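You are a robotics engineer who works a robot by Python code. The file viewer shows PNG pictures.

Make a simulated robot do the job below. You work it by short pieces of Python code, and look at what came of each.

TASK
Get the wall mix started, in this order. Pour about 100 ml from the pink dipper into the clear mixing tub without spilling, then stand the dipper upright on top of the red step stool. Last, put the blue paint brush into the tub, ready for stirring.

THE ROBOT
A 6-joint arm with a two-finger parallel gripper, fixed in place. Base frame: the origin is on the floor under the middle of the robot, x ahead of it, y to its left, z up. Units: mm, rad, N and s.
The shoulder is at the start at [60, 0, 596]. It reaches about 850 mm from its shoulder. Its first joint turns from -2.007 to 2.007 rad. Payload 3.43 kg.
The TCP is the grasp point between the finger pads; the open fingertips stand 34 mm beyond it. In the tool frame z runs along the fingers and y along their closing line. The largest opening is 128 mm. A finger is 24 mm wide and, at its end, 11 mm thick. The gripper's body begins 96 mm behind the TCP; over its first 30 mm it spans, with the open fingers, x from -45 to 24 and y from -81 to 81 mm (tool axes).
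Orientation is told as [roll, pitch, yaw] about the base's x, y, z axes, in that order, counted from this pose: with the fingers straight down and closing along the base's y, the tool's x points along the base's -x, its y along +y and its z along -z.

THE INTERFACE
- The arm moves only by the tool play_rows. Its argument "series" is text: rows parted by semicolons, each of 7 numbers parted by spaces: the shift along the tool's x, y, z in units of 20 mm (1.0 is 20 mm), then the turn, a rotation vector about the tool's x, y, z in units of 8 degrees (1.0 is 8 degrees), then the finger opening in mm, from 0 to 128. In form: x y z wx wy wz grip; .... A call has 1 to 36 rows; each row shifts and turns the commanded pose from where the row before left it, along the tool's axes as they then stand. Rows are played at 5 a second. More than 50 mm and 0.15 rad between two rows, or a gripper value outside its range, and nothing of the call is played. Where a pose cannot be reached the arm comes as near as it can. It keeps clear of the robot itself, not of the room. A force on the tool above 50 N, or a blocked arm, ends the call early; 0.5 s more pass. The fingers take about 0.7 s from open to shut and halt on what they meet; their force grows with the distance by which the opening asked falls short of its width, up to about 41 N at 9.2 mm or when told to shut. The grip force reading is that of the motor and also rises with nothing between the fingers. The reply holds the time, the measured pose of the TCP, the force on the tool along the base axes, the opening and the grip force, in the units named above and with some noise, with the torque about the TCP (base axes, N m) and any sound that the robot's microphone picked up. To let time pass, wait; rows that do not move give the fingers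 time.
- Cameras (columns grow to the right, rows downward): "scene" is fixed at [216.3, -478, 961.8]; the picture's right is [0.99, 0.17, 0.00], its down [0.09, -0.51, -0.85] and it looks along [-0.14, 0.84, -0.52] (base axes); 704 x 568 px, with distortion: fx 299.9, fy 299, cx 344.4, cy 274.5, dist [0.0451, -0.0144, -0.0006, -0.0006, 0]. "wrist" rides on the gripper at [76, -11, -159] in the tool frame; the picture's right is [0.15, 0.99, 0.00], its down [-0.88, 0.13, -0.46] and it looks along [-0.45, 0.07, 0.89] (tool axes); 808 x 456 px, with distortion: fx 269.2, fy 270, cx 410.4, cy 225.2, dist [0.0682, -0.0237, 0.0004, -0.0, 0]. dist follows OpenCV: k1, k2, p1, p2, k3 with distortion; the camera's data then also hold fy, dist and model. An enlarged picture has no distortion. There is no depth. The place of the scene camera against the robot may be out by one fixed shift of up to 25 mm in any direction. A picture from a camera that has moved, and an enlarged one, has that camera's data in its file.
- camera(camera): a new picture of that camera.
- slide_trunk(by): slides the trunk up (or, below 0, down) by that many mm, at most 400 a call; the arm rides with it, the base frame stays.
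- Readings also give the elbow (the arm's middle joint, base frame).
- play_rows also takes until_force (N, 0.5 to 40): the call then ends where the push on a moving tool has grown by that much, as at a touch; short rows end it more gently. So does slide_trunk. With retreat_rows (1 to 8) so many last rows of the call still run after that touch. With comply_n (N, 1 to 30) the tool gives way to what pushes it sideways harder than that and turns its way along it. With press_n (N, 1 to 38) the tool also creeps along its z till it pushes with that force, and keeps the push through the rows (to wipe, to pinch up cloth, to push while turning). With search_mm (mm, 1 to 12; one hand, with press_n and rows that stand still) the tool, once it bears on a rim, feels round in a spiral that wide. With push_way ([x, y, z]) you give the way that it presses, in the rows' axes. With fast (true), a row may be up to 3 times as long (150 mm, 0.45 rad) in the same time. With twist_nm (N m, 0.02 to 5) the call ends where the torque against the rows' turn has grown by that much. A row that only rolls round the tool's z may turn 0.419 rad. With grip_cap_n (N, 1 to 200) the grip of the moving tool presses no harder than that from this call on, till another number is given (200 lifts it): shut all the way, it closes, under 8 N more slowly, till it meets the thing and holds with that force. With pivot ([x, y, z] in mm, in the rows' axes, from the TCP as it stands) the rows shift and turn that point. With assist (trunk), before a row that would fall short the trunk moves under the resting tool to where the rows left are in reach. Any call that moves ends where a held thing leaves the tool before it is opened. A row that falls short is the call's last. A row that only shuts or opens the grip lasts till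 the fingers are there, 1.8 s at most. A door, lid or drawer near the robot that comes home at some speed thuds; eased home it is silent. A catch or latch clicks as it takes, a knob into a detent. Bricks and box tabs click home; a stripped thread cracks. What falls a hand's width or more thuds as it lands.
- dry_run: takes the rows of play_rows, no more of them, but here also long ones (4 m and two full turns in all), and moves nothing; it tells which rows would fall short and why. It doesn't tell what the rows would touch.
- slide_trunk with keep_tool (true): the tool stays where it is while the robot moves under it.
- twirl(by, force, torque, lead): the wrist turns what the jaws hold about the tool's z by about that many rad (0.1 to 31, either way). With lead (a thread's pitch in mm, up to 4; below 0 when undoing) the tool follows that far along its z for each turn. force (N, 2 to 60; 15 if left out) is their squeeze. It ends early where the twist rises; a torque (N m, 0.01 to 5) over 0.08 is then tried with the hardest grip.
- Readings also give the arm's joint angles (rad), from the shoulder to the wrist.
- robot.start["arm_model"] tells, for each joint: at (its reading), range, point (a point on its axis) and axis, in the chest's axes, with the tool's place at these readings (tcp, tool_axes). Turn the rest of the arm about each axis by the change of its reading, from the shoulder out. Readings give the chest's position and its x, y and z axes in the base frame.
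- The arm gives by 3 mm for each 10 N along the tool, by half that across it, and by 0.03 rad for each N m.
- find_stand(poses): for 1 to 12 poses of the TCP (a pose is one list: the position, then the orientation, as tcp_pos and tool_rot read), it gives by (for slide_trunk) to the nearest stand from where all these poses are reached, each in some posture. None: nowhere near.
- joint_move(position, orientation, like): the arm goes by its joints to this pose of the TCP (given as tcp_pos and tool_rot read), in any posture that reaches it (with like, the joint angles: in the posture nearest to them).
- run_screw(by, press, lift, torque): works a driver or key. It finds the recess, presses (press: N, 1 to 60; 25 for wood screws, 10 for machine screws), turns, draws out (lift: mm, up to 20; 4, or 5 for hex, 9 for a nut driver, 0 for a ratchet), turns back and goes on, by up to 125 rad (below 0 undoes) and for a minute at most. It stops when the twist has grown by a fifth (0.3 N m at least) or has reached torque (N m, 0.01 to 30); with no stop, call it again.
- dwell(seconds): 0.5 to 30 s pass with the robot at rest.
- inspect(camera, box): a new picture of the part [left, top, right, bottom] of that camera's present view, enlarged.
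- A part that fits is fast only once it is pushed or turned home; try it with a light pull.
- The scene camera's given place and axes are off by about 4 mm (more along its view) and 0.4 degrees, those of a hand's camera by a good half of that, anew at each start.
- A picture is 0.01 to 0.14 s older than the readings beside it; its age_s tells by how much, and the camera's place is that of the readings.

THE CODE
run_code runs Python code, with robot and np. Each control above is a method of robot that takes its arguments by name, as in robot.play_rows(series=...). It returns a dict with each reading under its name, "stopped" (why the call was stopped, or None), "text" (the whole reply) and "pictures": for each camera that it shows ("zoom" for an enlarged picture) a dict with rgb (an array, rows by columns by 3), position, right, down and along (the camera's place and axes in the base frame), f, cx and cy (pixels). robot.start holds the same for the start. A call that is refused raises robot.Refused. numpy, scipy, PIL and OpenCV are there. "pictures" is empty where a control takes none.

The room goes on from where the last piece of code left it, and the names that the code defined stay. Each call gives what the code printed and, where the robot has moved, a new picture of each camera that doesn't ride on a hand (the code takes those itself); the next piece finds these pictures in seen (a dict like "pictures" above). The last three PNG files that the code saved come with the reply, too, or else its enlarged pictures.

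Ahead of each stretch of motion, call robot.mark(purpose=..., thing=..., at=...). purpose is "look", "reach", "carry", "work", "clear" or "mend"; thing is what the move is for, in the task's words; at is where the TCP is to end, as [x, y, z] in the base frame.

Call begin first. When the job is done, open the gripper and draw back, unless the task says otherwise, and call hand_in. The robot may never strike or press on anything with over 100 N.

Request:
begin()

```text
The code runs in /workdir/runs/start0.
clock: 0.0
tcp_pos: [455.8, 143.7, 519.0]
tool_rot: [0.0, 0.0, -0.001]
contact_force: [0.2, 0.0, 0.2]
ft_torque: [-0.01, 0.02, 0.01]
gripper_width: 127.9
grasp_force: 0.0
joint angles: [-0.347, 0.335, 0.0, 1.663, 0.0, 1.141, 0.347]
elbow: [182.7, 43.8, 867.3]
trunk travel left (down, up): [-276.0, 714.0]
chest position: [-0.9, -0.3, 596.1]
chest axes: [[1.0, 0.0, 0.0], [0.0, 1.0, 0.0], [0.0, 0.0, 1.0]]
at 0 s; pictures: scene
```

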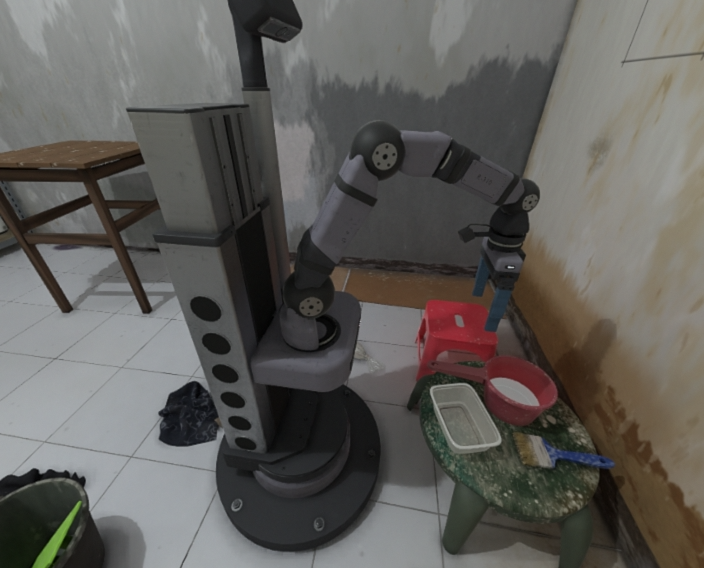

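```python
import numpy as np, cv2
from PIL import Image
print(robot.start.keys())
print(robot.start['text'])
print(robot.start['arm_model'])
def save(p,name,scale=1):
    im=Image.fromarray(np.asarray(p['rgb']).astype(np.uint8))
    if scale!=1: im=im.resize((int(im.width*scale),int(im.height*scale)),Image.LANCZOS)
    im.save(name)
z1=robot.inspect(camera='scene',box=[400,280,640,500]); 
z1=z1['pictures']['zoom']; save(z1,'z1.png')
print({k:v for k,v in z1.items() if k!='rgb'}, z1['rgb'].shape)
w0=robot.camera(camera='wrist')['pictures']['wrist']; save(w0,'w0.png',2)
print({k:v for k,v in w0.items() if k!='rgb'})
s0=robot.start['pictures']['scene']
print({k:v for k,v in s0.items() if k!='rgb'})
```

```text
dict_keys(['stopped', 'text', 'clock', 'tcp_pos', 'tool_rot', 'contact_force', 'ft_torque', 'gripper_width', 'grasp_force', 'joint angles', 'elbow', 'trunk travel left (down, up)', 'chest position', 'chest axes', 'pictures', 'arm_model'])
clock: 0.0
tcp_pos: [455.8, 143.7, 519.0]
tool_rot: [0.0, 0.0, -0.001]
contact_force: [0.2, 0.0, 0.2]
ft_torque: [-0.01, 0.02, 0.01]
gripper_width: 127.9
grasp_force: 0.0
joint angles: [-0.347, 0.335, 0.0, 1.663, 0.0, 1.141, 0.347]
elbow: [182.7, 43.8, 867.3]
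trunk travel left (down, up): [-276.0, 714.0]
chest position: [-0.9, -0.3, 596.1]
chest axes: [[1.0, 0.0, 0.0], [0.0, 1.0, 0.0], [0.0, 0.0, 1.0]]
{'at': [-0.34767, 0.33563, 0.0, 1.66382, -0.00017, 1.14197, 0.34784], 'range': [[-1.95477, 1.95477], [-0.31416, 2.70526], [0.0, 0.0], [0.03491, 2.56563], [-2.86234, 2.86234], [-2.00713, 2.00713], [-3.00197, 3.00197]], 'point': [[60.0, 0.0, -100.0], [60.0, 0.0, 0.0], [87.6, 10.0, 84.1], [183.0, 44.6, 268.9], [279.6, 79.6, 260.4], [455.8, 143.4, 174.8], [455.8, 143.4, 104.8]], 'axis': [[0.0, 0.0, -1.0], [-0.3407, 0.9402, 0.0], [0.0, 0.0, 0.0], [-0.3407, 0.9402, 0.0], [0.8551, 0.3099, -0.4156], [-0.3408, 0.9401, -0.0002], [0.0003, -0.0001, -1.0]], 'slides': [False, False, False, False, False, False, False], 'tcp': [455.9, 143.4, -76.2], 'tool_axes': [[-1.0, 0.0001, -0.0003], [0.0001, 1.0, -0.0001], [0.0003, -0.0001, -1.0]]}
{'position': array([ 216.3, -478. ,  961.8]), 'right': array([0.9863, 0.1652, 0.    ]), 'down': array([ 0.086 , -0.5134, -0.8538]), 'along': array([-0.141 ,  0.8421, -0.5206]), 'f': 789.4, 'cx': -98.6, 'cy': -14.5, 'age_s': 0.047} (570, 704, 3)
{'position': array([378.8, 131.1, 679.3]), 'right': array([-1.461e-01,  9.892e-01, -8.000e-04]), 'down': array([0.8806, 0.1304, 0.4555]), 'along': array([ 0.4508,  0.066 , -0.8902]), 'f': 269.2, 'cx': 410.4, 'cy': 225.2, 'fy': 270.0, 'dist': array([ 0.0682, -0.0237,  0.0004, -0.    ,  0.    ]), 'model': 'radial', 'age_s': 0.025}
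{'position': array([ 216.3, -478. ,  961.8]), 'right': array([0.9863, 0.1652, 0.    ]), 'down': array([ 0.086 , -0.5134, -0.8538]), 'along': array([-0.141 ,  0.8421, -0.5206]), 'f': 299.9, 'cx': 344.4, 'cy': 274.5, 'fy': 299.0, 'dist': array([ 0.0451, -0.0144, -0.0006, -0.0006,  0.    ]), 'model': 'radial', 'age_s': 0.047}
at 0 s; pictures: z1.png, w0.png
```

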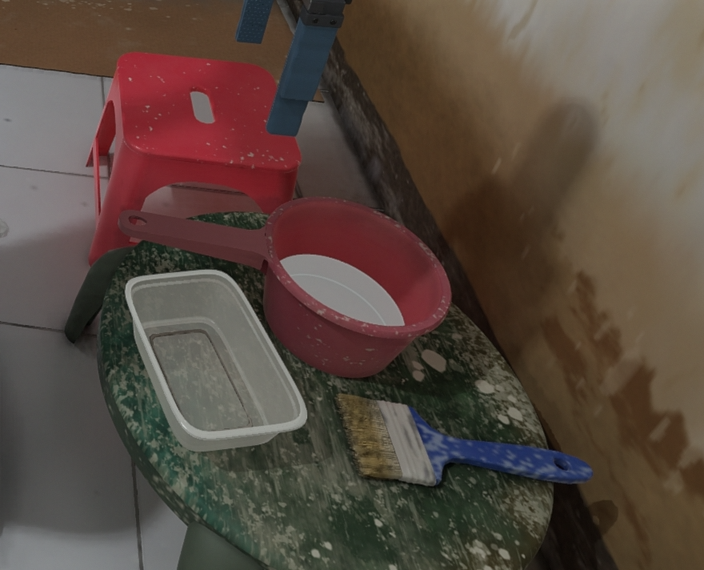

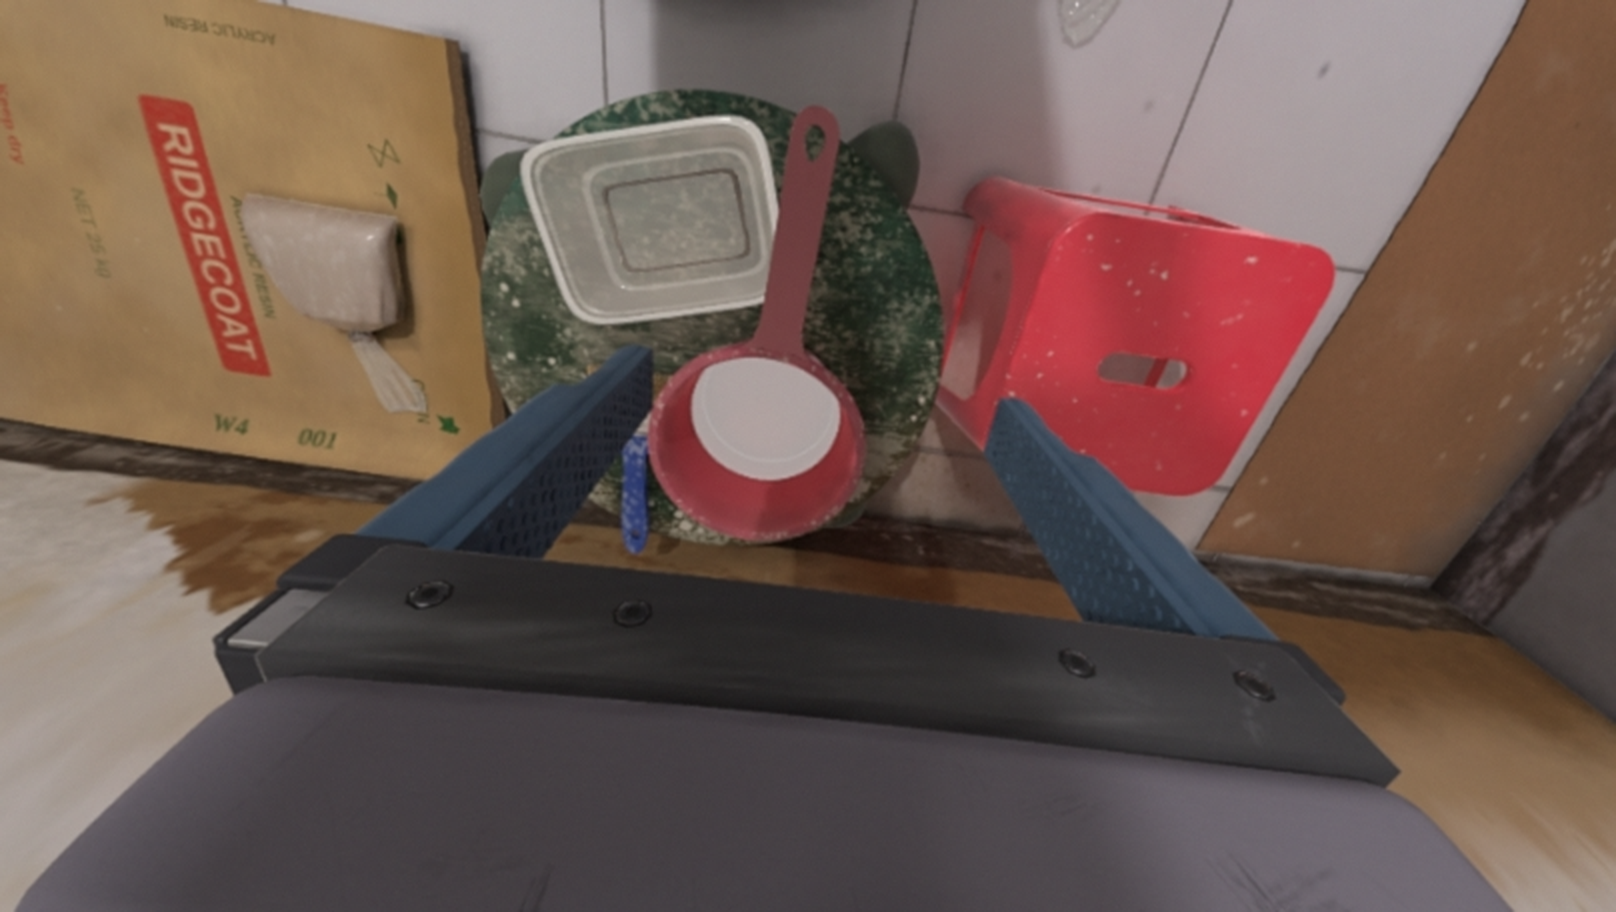

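```python
def zoom(cam,box,name=None,scale=1):
    p=robot.inspect(camera=cam,box=box)['pictures']['zoom']
    if name: save(p,name,scale)
    print(name,{k:v for k,v in p.items() if k!='rgb'}, p['rgb'].shape)
    return p
wz1=zoom('wrist',[240,30,500,290],'wz1.png',2)
sz1=zoom('scene',[420,335,570,465],'sz1.png',2)
sz2=zoom('scene',[400,225,540,385],'sz2.png',2)
```

```text
wz1.png {'position': array([378.8, 131.1, 679.3]), 'right': array([-1.461e-01,  9.892e-01, -8.000e-04]), 'down': array([0.8806, 0.1304, 0.4555]), 'along': array([ 0.4508,  0.066 , -0.8902]), 'f': 483.3, 'cx': 473.5, 'cy': 339.9, 'age_s': 0.025} (455, 808, 3)
sz1.png {'position': array([ 216.3, -478. ,  961.8]), 'right': array([0.9863, 0.1652, 0.    ]), 'down': array([ 0.086 , -0.5134, -0.8538]), 'along': array([-0.141 ,  0.8421, -0.5206]), 'f': 1329.3, 'cx': -303.4, 'cy': -264.3, 'age_s': 0.047} (570, 704, 3)
sz2.png {'position': array([ 216.3, -478. ,  961.8]), 'right': array([0.9863, 0.1652, 0.    ]), 'down': array([ 0.086 , -0.5134, -0.8538]), 'along': array([-0.141 ,  0.8421, -0.5206]), 'f': 1069.9, 'cx': -90.4, 'cy': 176.6, 'age_s': 0.047} (570, 704, 3)
at 0 s; pictures: wz1.png, sz1.png, sz2.png
```

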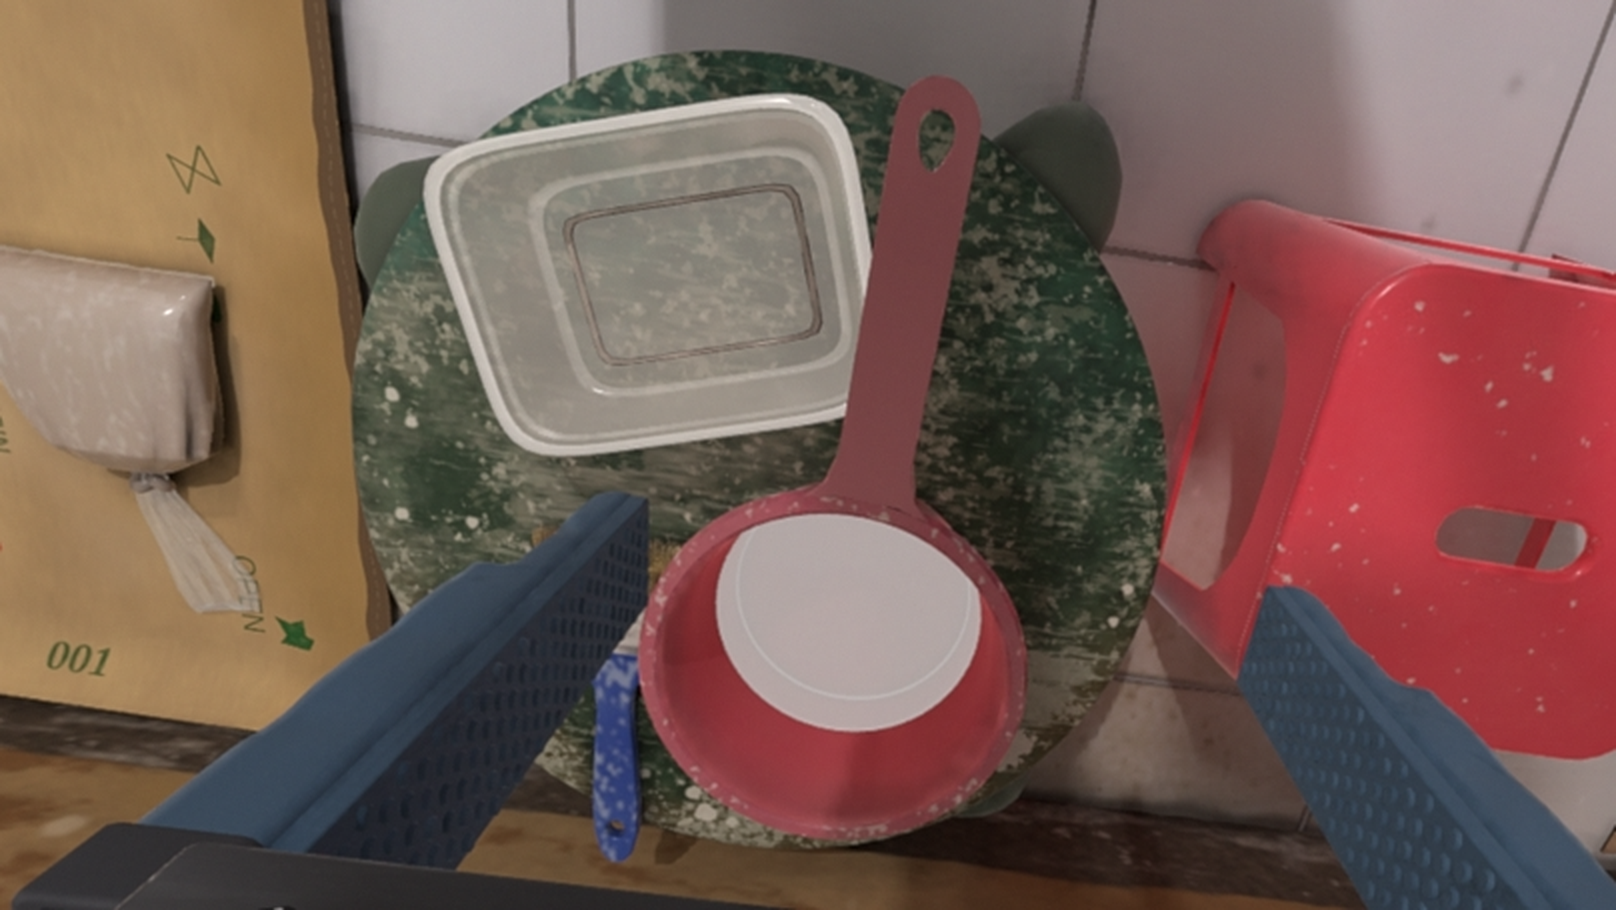

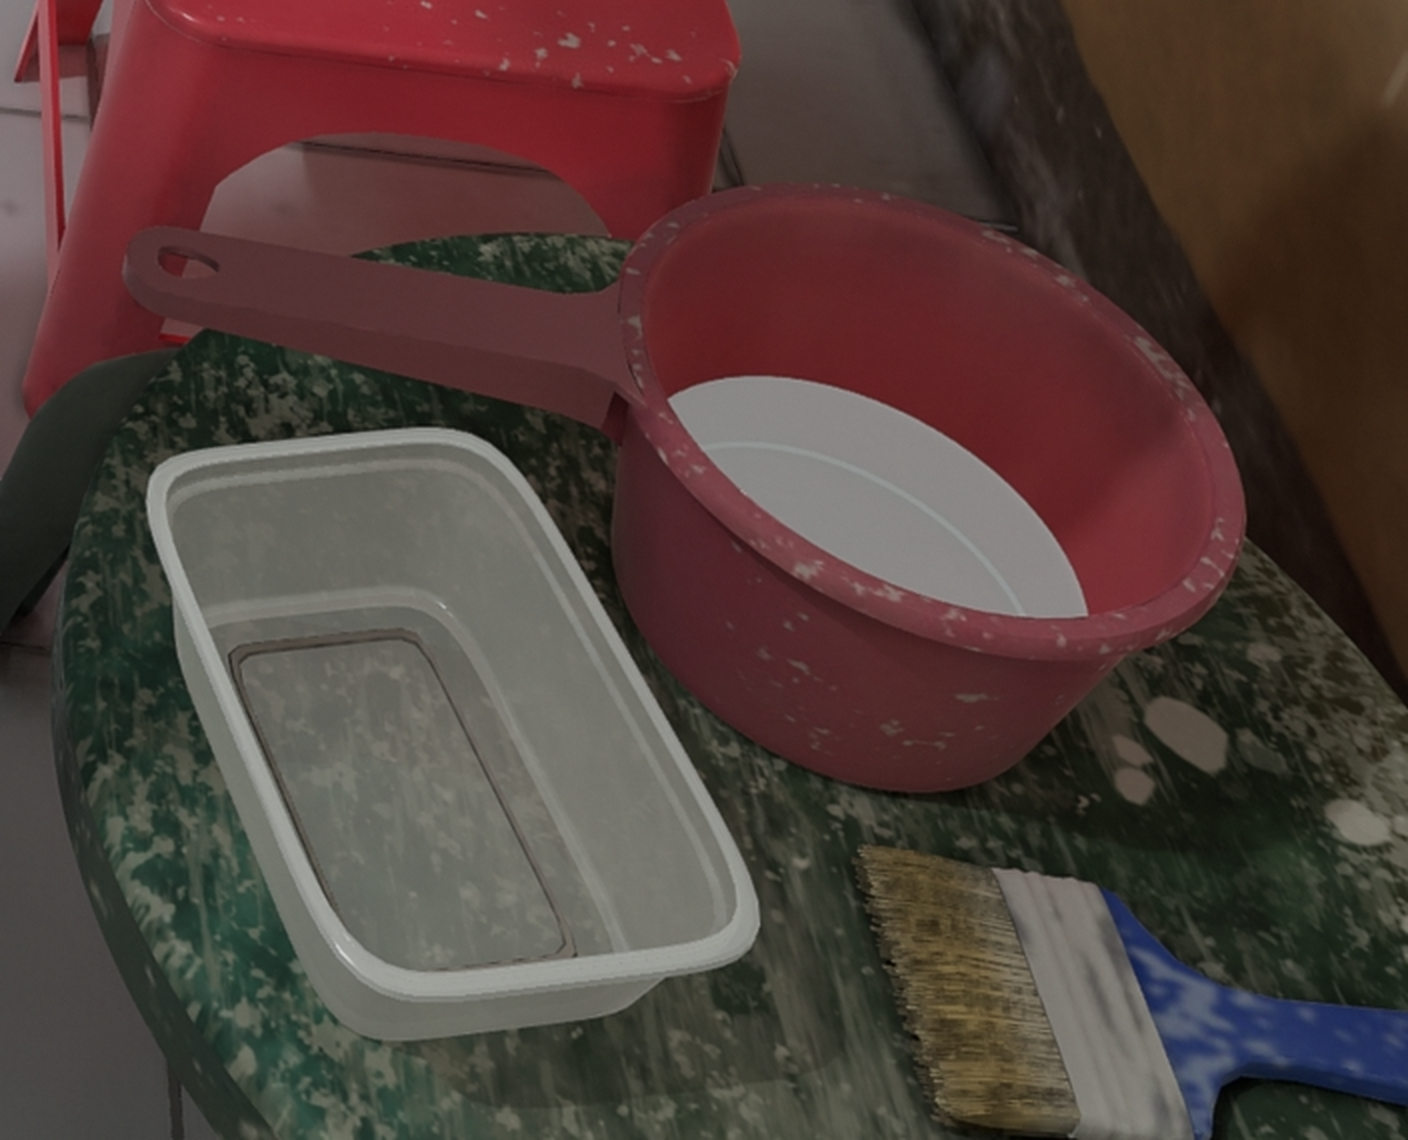

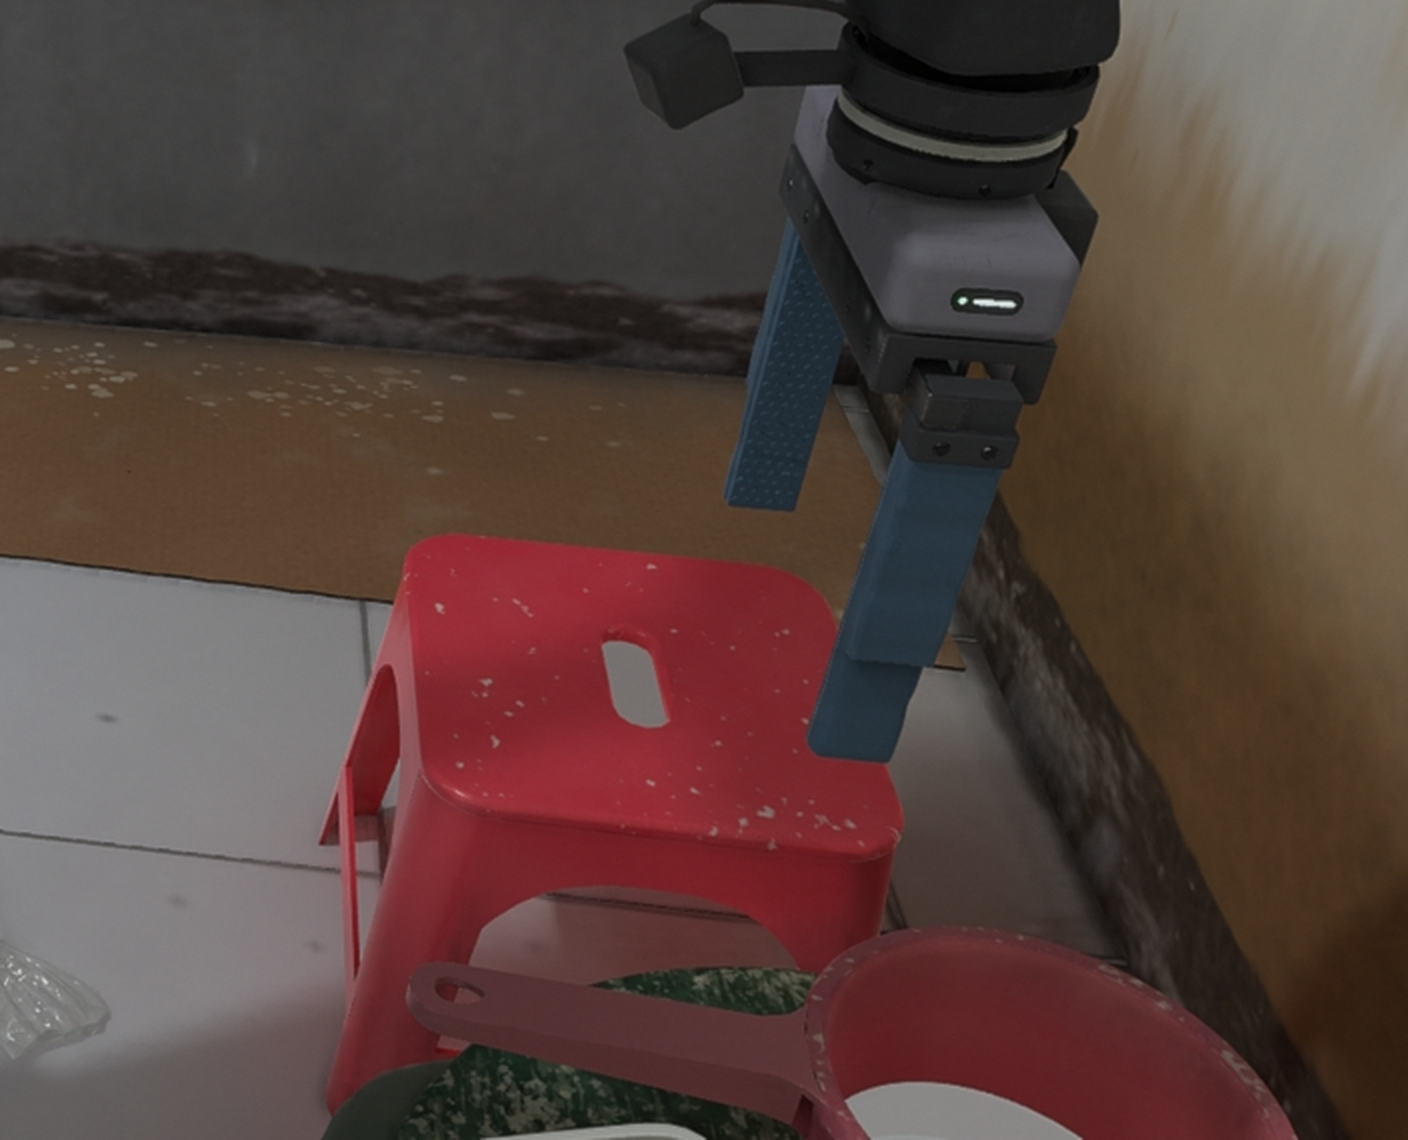

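```python
from scipy.spatial.transform import Rotation as Rot
from scipy.optimize import least_squares
np.set_printoptions(precision=2,suppress=True,linewidth=150)
def Rcam(p): return np.array([p['right'],p['down'],p['along']],float)
def proj(p,X,s=1,off=None):
    X=np.atleast_2d(np.array(X,float)); pos=np.array(p['position'],float)+(0 if off is None else off)
    c=(X-pos)@Rcam(p).T
    x=c[:,0]/c[:,2]; y=c[:,1]/c[:,2]
    if 'dist' in p:
        k1,k2,p1,p2,k3=p['dist']; r2=x*x+y*y; g=1+k1*r2+k2*r2**2+k3*r2**3
        x,y=x*g+2*p1*x*y+p2*(r2+2*x*x), y*g+p1*(r2+2*y*y)+2*p2*x*y
    u=np.stack([p['f']*x+p['cx'],p.get('fy',p['f'])*y+p['cy']],1)
    return (u+0.5)*s-0.5
def ray(p,uv,s=1):
    uv=(np.atleast_2d(np.array(uv,float))+0.5)/s-0.5
    if 'dist' in p:
        K=np.array([[p['f'],0,p['cx']],[0,p['fy'],p['cy']],[0,0,1]])
        n=cv2.undistortPoints(uv.reshape(-1,1,2),K,np.array(p['dist'],float)).reshape(-1,2)
    else: n=(uv-[p['cx'],p['cy']])/p['f']
    d=np.c_[n,np.ones(len(n))]@Rcam(p)
    return d/np.linalg.norm(d,axis=1,keepdims=True)
def onz(p,uv,z,s=1,off=None):
    d=ray(p,uv,s); pos=np.array(p['position'],float)+(0 if off is None else off)
    return pos+d*((z-pos[2])/d[:,2])[:,None]
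def tri(obs):
    A=np.zeros((3,3));b=np.zeros(3);L=[]
    for p,uv,s,off in obs:
        d=ray(p,uv,s)[0]; pos=np.array(p['position'],float)+(0 if off is None else off)
        M=np.eye(3)-np.outer(d,d);A+=M;b+=M@pos;L.append((M,pos))
    X=np.linalg.solve(A,b)
    return X,[np.linalg.norm(M@(X-pos)) for M,pos in L]
T=np.array([455.8,143.7,519.0])
for d in [(-12,64,-34),(12,64,-34),(-12,-75,-34),(12,-75,-34),(-12,-64,-34)]:
    print(d,proj(sz2,T+d,2),proj(wz1,T+d,2))
print(proj(sz2,w0['position'],2))
print('hole',tri([(wz1,(936,138),2,None),(sz1,(189,262),2,None)]))
print('spot1',tri([(wz1,(1547,373),2,None),(sz2,(486,682),2,None)]))
print('spot2',tri([(wz1,(1448,357),2,None),(sz2,(495,742),2,None)]))
print('spot3',tri([(wz1,(1419,306),2,None),(sz2,(460,765),2,None)]))
wz2=zoom('wrist',[470,80,680,260],'wz2.png',2)
sz3=zoom('scene',[420,295,505,355],'sz3.png',2)
sz4=zoom('scene',[500,410,620,490],'sz4.png',2)
```

```text
(-12, 64, -34) [[730.17 554.9 ]] [[1257.22  581.11]]
(12, 64, -34) [[798.17 561.35]] [[1226.32  679.67]]
(-12, -75, -34) [[815.07 815.43]] [[600.82 488.09]]
(12, -75, -34) [[895.32 824.31]] [[602.55 595.8 ]]
(-12, -64, -34) [[807.3  791.57]] [[654.98 495.77]]
[[695.99 160.44]]
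hole (array([364.61, 125.72, 328.69]), [np.float64(1.5365437306348133), np.float64(1.5365437306348144)])
spot1 (array([408.05, 382.36, 272.93]), [np.float64(2.3730018485093534), np.float64(2.373001848509258)])
spot2 (array([408.5 , 341.47, 270.13]), [np.float64(2.0190091783533264), np.float64(2.019009178353444)])
spot3 (array([391.32, 323.61, 268.66]), [np.float64(2.4391679402557056), np.float64(2.4391679402556607)])
wz2.png {'position': array([378.8, 131.1, 679.3]), 'right': array([-0.15,  0.99, -0.  ]), 'down': array([0.88, 0.13, 0.46]), 'along': array([ 0.45,  0.07, -0.89]), 'f': 694.1, 'cx': -4.7, 'cy': 366.2, 'age_s': 0.025} (455, 808, 3)
sz3.png {'position': array([ 216.3, -478. ,  961.8]), 'right': array([0.99, 0.17, 0.  ]), 'down': array([ 0.09, -0.51, -0.85]), 'along': array([-0.14,  0.84, -0.52]), 'f': 2522.2, 'cx': -632.6, 'cy': -138.8, 'age_s': 0.047} (570, 704, 3)
sz4.png {'position': array([ 216.3, -478. ,  961.8]), 'right': array([0.99, 0.17, 0.  ]), 'down': array([ 0.09, -0.51, -0.85]), 'along': array([-0.14,  0.84, -0.52]), 'f': 1820.1, 'cx': -922.9, 'cy': -757.4, 'age_s': 0.047} (570, 704, 3)
at 0 s; pictures: wz2.png, sz3.png, sz4.png
```

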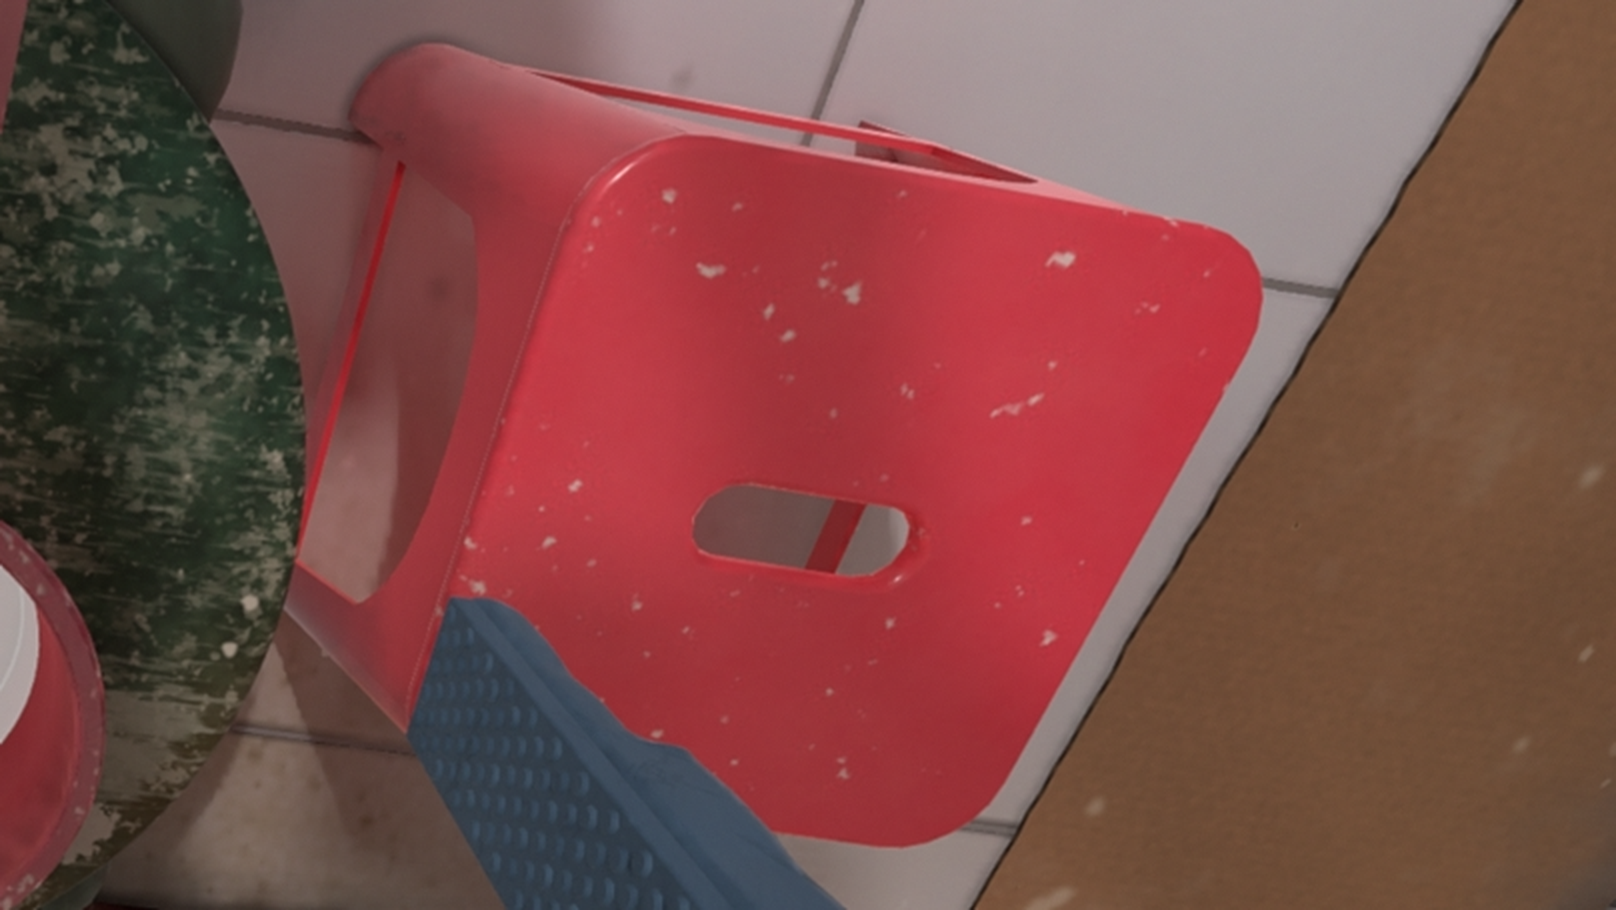

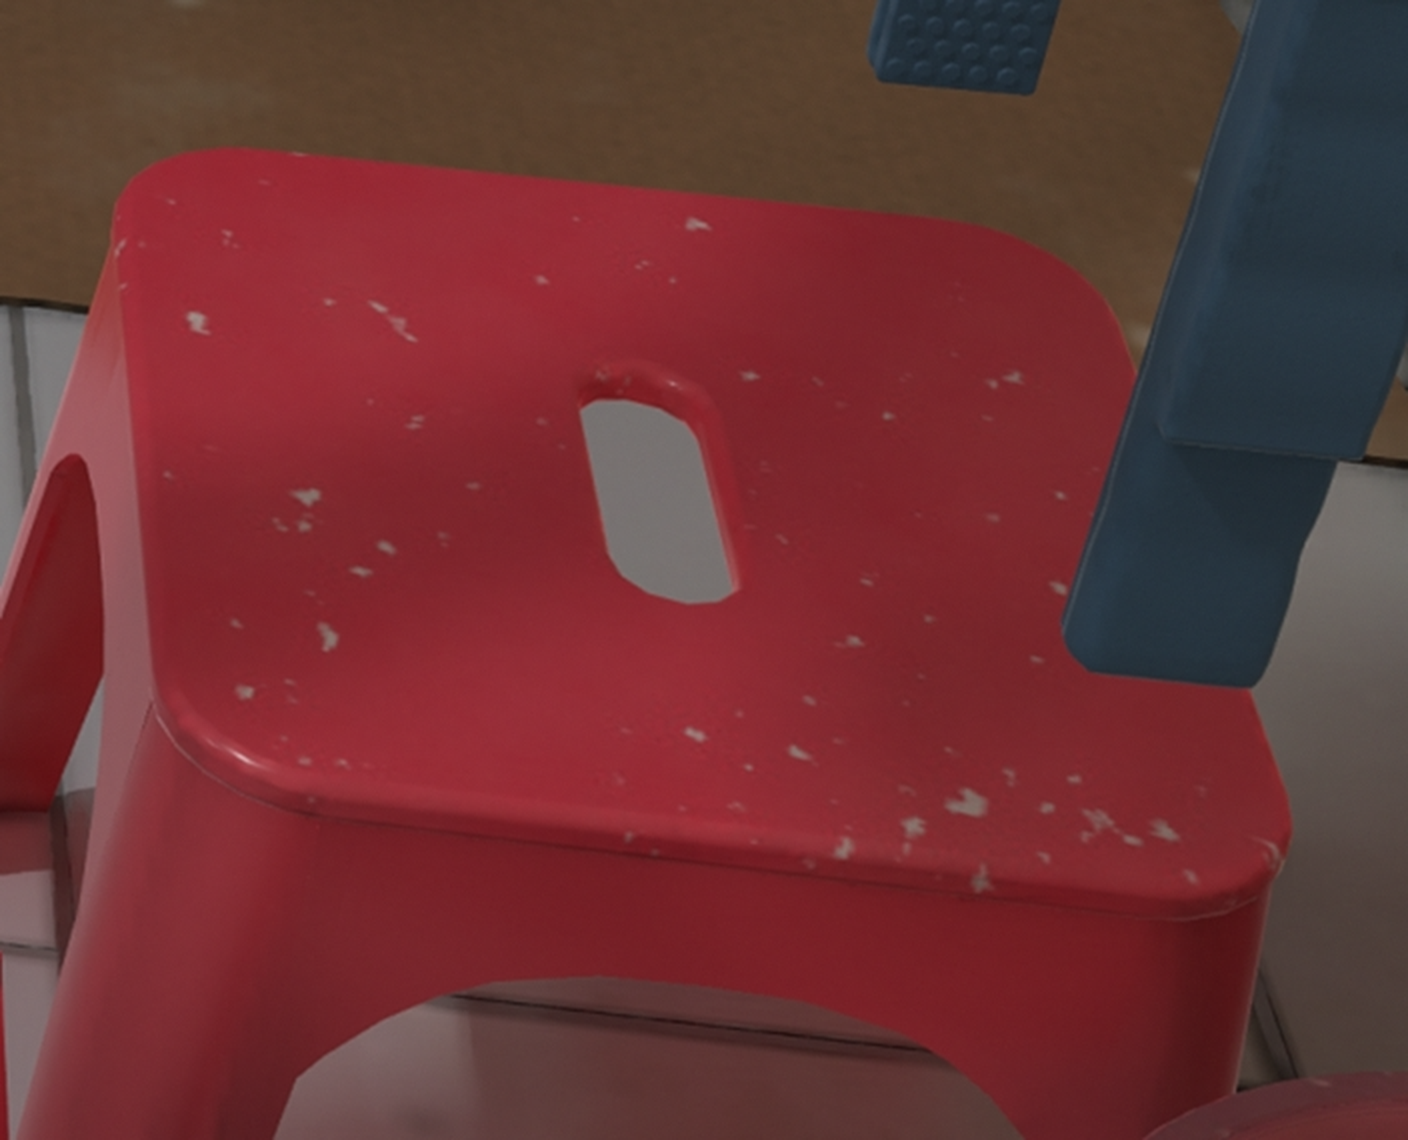

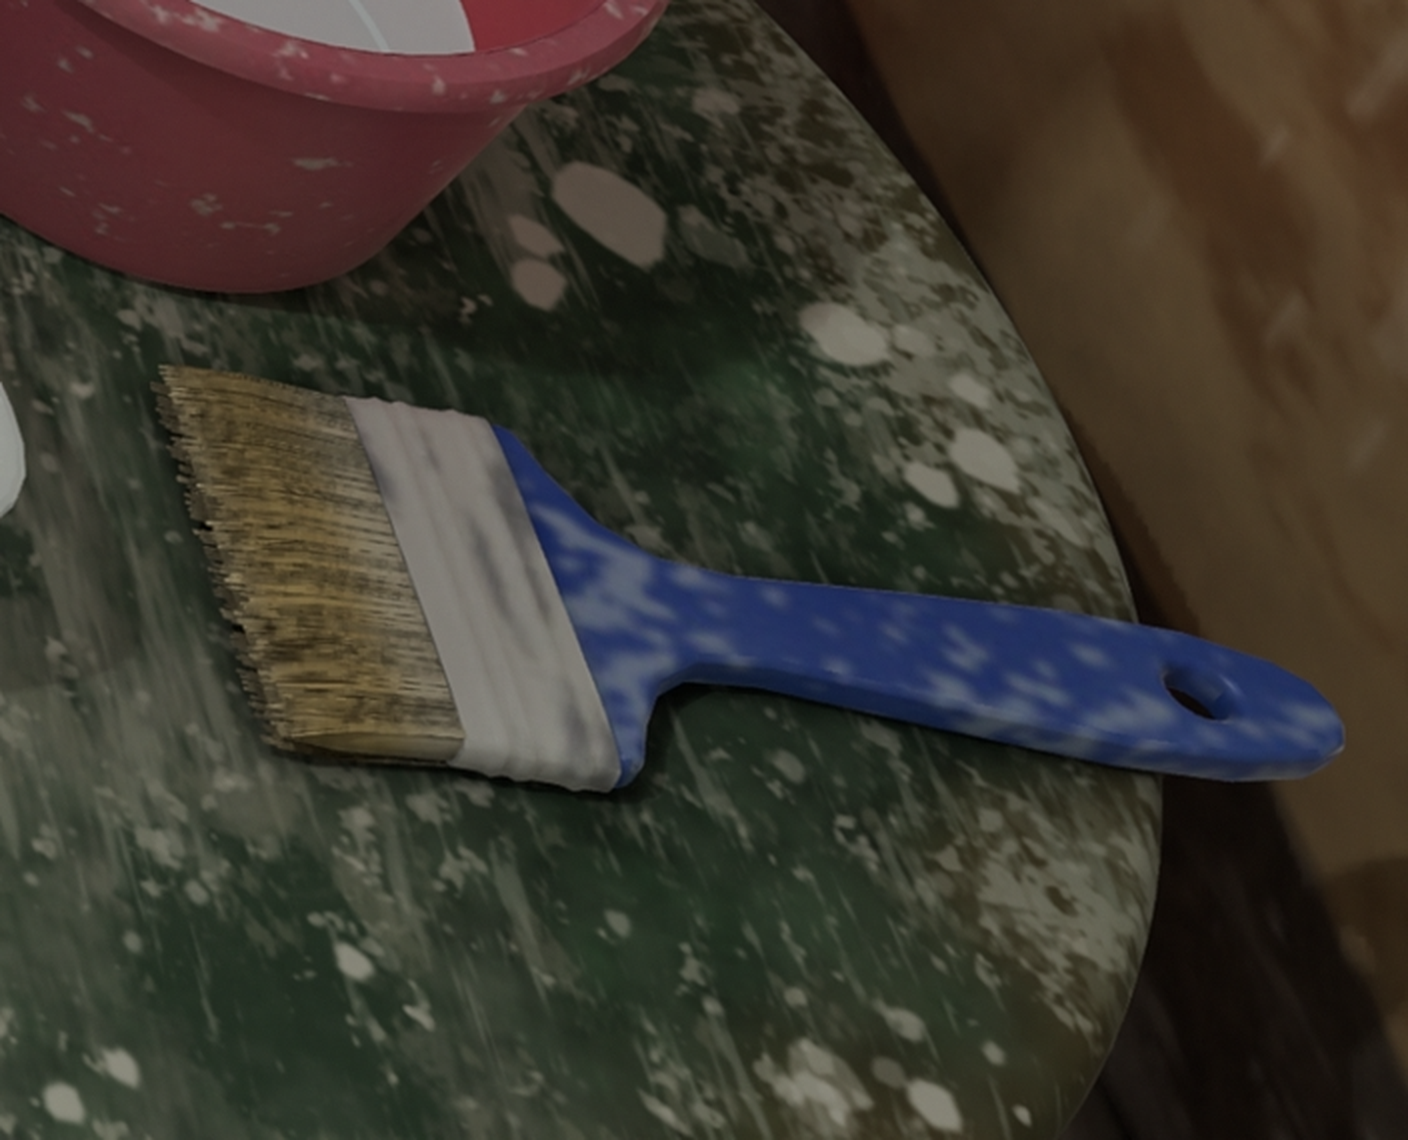

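```python
def adj(p,dt,dr):
    q=dict(p); R=Rot.from_rotvec(dr).as_matrix()
    q['position']=np.array(p['position'],float)+dt
    for k in('right','down','along'): q[k]=R@np.array(p[k],float)
    return q
stool_pairs=[((1061,260),(197,322)),((852,293),(307,496)),((710,270),(328,637)),((669,196),(245,692)),((788,336),(386,548)),((768,311),(361,571)),((1048,637),(697,224)),((1026,520),(542,280)),((890,623),(750,376)),((843,772),(1013,378)),((829,692),(888,415)),((574,486),(695,735)),((548,542),(798,752)),((637,604),(853,641)),((734,762),(1060,495)),((738,206),(236,624)),((1052,365),(329,302))]
free=[(wz2,a,sz3,b,'stool') for a,b in stool_pairs]
free+=[(wz2,(1338,293),sz2,(362,600),'floor'),(w0,(1324,69),sz2,(107,717),'floor'),(wz2,(683,77),sz2,(178,901),'floor'),(wz1,(936,138),sz1,(189,262),'x'),(wz1,(617,826),sz4,(1200,688),'x')]
known_s=[(sz3,(877,81),T+(-11.5,64,-34)),(sz3,(1035,96),T+(11.5,64,-34)),(sz3,(1166,680),T+(0,-75,-34))]
known_w=[(wz1,(1268,588),T+(-12,64,-34)),(wz1,(648,499),T+(-12,-64,-34))]
def res(x,show=False):
    ds,rs,dw,rw=x[0:3],x[3:6],x[6:9],x[9:12]; zs=x[12]
    r=[]
    for pw,a,ps,b,kind in free:
        X,e=tri([(adj(pw,dw,rw),a,2,None),(adj(ps,ds,rs),b,2,None)])
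        d1=ray(adj(pw,dw,rw),a,2)[0]; d2=ray(adj(ps,ds,rs),b,2)[0]; n=np.cross(d1,d2); n/=np.linalg.norm(n)
        gap=n@(np.array(pw['position'])+dw-np.array(ps['position'])-ds)
        r.append(gap/(0.4 if kind=='stool' else 1.0))
        if kind=='stool': r.append((X[2]-zs)/0.8)
        if kind=='floor': r.append(X[2]/2.5)
        if show: print(kind,X,round(gap,2))
    for p,uv,X in known_s:
        e=proj(adj(p,ds,rs),X,2)[0]-uv; r+=list(e/6)
        if show: print(e)
    for p,uv,X in known_w:
        e=proj(adj(p,dw,rw),X,2)[0]-uv; r+=list(e/5)
        if show: print(e)
    r+=list(ds/14)+list(rs/0.005)+list(dw/2)+list(rw/0.003)
    return np.array(r)
sol=least_squares(res,np.r_[np.zeros(12),260],x_scale=[1]*3+[.001]*3+[1]*3+[.001]*3+[1])
print(sol.x[:3],sol.x[3:6]*57.3,sol.x[6:9],sol.x[9:12]*57.3,sol.x[12],sol.cost); res(sol.x,True)
print(np.sqrt(np.diag(np.linalg.inv(sol.jac.T@sol.jac))))
```

```text
[  8.76  25.8  -35.81] [-0.62 -0.68  0.23] [ 11.52   0.18 -10.41] [-0.36  1.06 -0.02] 240.61079601589452 2860.4520036322683
stool [398.96 450.95 235.87] -1.65
stool [416.61 391.95 239.07] -1.21
stool [416.46 347.21 240.31] -1.25
stool [398.74 327.9  240.4 ] -1.42
stool [431.18 378.15 239.08] -0.96
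stool [425.06 368.74 240.17] -1.07
stool [511.17 501.84 239.21] -0.25
stool [474.86 477.05 237.6 ] -0.6
stool [513.71 447.15 240.4 ] -0.03
stool [567.28 452.03 243.89] -0.24
stool [539.34 435.59 243.03] 0.2
stool [483.97 327.94 243.03] -0.14
stool [502.44 325.15 244.32] -0.09
stool [518.83 360.82 243.53] -0.42
stool [568.58 412.85 244.92] -0.03
stool [398.61 348.9  239.54] -1.81
stool [428.06 462.95 236.01] -1.33
floor [400.74 741.28  15.57] -8.2
floor [235.5  586.51  21.9 ] -11.48
floor [322.   433.64   8.06] 69.03
x [371.05 123.06 312.29] -0.53
x [724.34  -6.8  226.17] -7.68
[ 16.96 -21.6 ]
[ 20.04 -20.05]
[30.16 24.59]
[ 22.92 -22.42]
[ -2.99 -26.84]
[2.04 2.44 1.95 0.   0.   0.   0.71 0.78 1.12 0.   0.   0.   0.96]
at 0 s; pictures: none, as the robot has not moved
```

```python
free[-3]=(wz2,(683,77),sz2,(315,945),'floor')
sol=least_squares(res,np.r_[np.zeros(12),260],x_scale=[1]*3+[.001]*3+[1]*3+[.001]*3+[1],loss='soft_l1')
print(sol.x[:3],sol.x[3:6]*57.3,sol.x[6:9],sol.x[9:12]*57.3,sol.x[12],sol.cost); res(sol.x,True)
print(np.sqrt(np.diag(np.linalg.inv(sol.jac.T@sol.jac))))
```

```text
[  1.3  -14.75 -12.25] [0.03 0.06 0.02] [ 0.33 -0.23 -2.63] [-0.02 -0.02 -0.  ] 232.5048769680661 7.9399352952879285
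stool [395.42 463.73 232.38] 0.26
stool [414.06 404.28 232.94] 0.06
stool [414.05 358.51 232.59] -0.05
stool [395.45 338.36 232.46] 0.08
stool [429.44 390.58 231.97] 0.05
stool [423.02 380.76 232.98] -0.0
stool [513.64 520.53 232.82] -0.39
stool [475.07 492.95 232.42] -0.25
stool [516.8  464.8  231.92] -0.03
stool [574.82 473.33 232.23] -0.23
stool [544.51 454.37 232.77] 0.17
stool [485.58 340.17 232.57] 0.3
stool [505.31 337.76 233.14] 0.28
stool [522.77 375.56 232.42] -0.19
stool [576.32 432.18 232.55] 0.19
stool [395.29 359.96 232.24] -0.26
stool [425.82 476.63 232.22] -0.08
floor [398.9  774.76  -0.76] 0.34
floor [224.94 614.42   2.04] 0.34
floor [355.94 435.29  -0.5 ] 0.3
x [366.18 124.47 303.39] -0.91
x [742.14 -13.69 207.64] -1.46
[3.59 0.34]
[-1.9  -0.76]
[ 2.21 -0.49]
[-5.36 -3.94]
[ 4.99 -1.26]
[2.45 3.37 2.57 0.   0.   0.   0.85 1.07 1.75 0.   0.   0.   1.2 ]
at 0 s; pictures: none, as the robot has not moved
```

```python
CAL=sol.x.copy()
def S(p): return adj(p,CAL[0:3],CAL[3:6])
def W0(p): return adj(p,CAL[6:9],CAL[9:12])
wz3=zoom('wrist',[320,165,440,275],'wz3.png',2)
sz5=zoom('scene',[478,350,564,430],'sz5.png',2)
wz4=zoom('wrist',[250,48,425,180],'wz4.png',2)
```

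```text
wz3.png {'position': array([378.8, 131.1, 679.3]), 'right': array([-0.15,  0.99, -0.  ]), 'down': array([0.88, 0.13, 0.46]), 'along': array([ 0.45,  0.07, -0.89]), 'f': 1120.9, 'cx': 529.2, 'cy': 249.0, 'age_s': 0.025} (455, 808, 3)
sz5.png {'position': array([ 216.3, -478. ,  961.8]), 'right': array([0.99, 0.17, 0.  ]), 'down': array([ 0.09, -0.51, -0.85]), 'along': array([-0.14,  0.84, -0.52]), 'f': 2156.5, 'cx': -895.5, 'cy': -534.4, 'age_s': 0.047} (570, 704, 3)
wz4.png {'position': array([378.8, 131.1, 679.3]), 'right': array([-0.15,  0.99, -0.  ]), 'down': array([0.88, 0.13, 0.46]), 'along': array([ 0.45,  0.07, -0.89]), 'f': 953.6, 'cx': 656.2, 'cy': 611.6, 'age_s': 0.025} (455, 808, 3)
at 0 s; pictures: wz3.png, sz5.png, wz4.png
```

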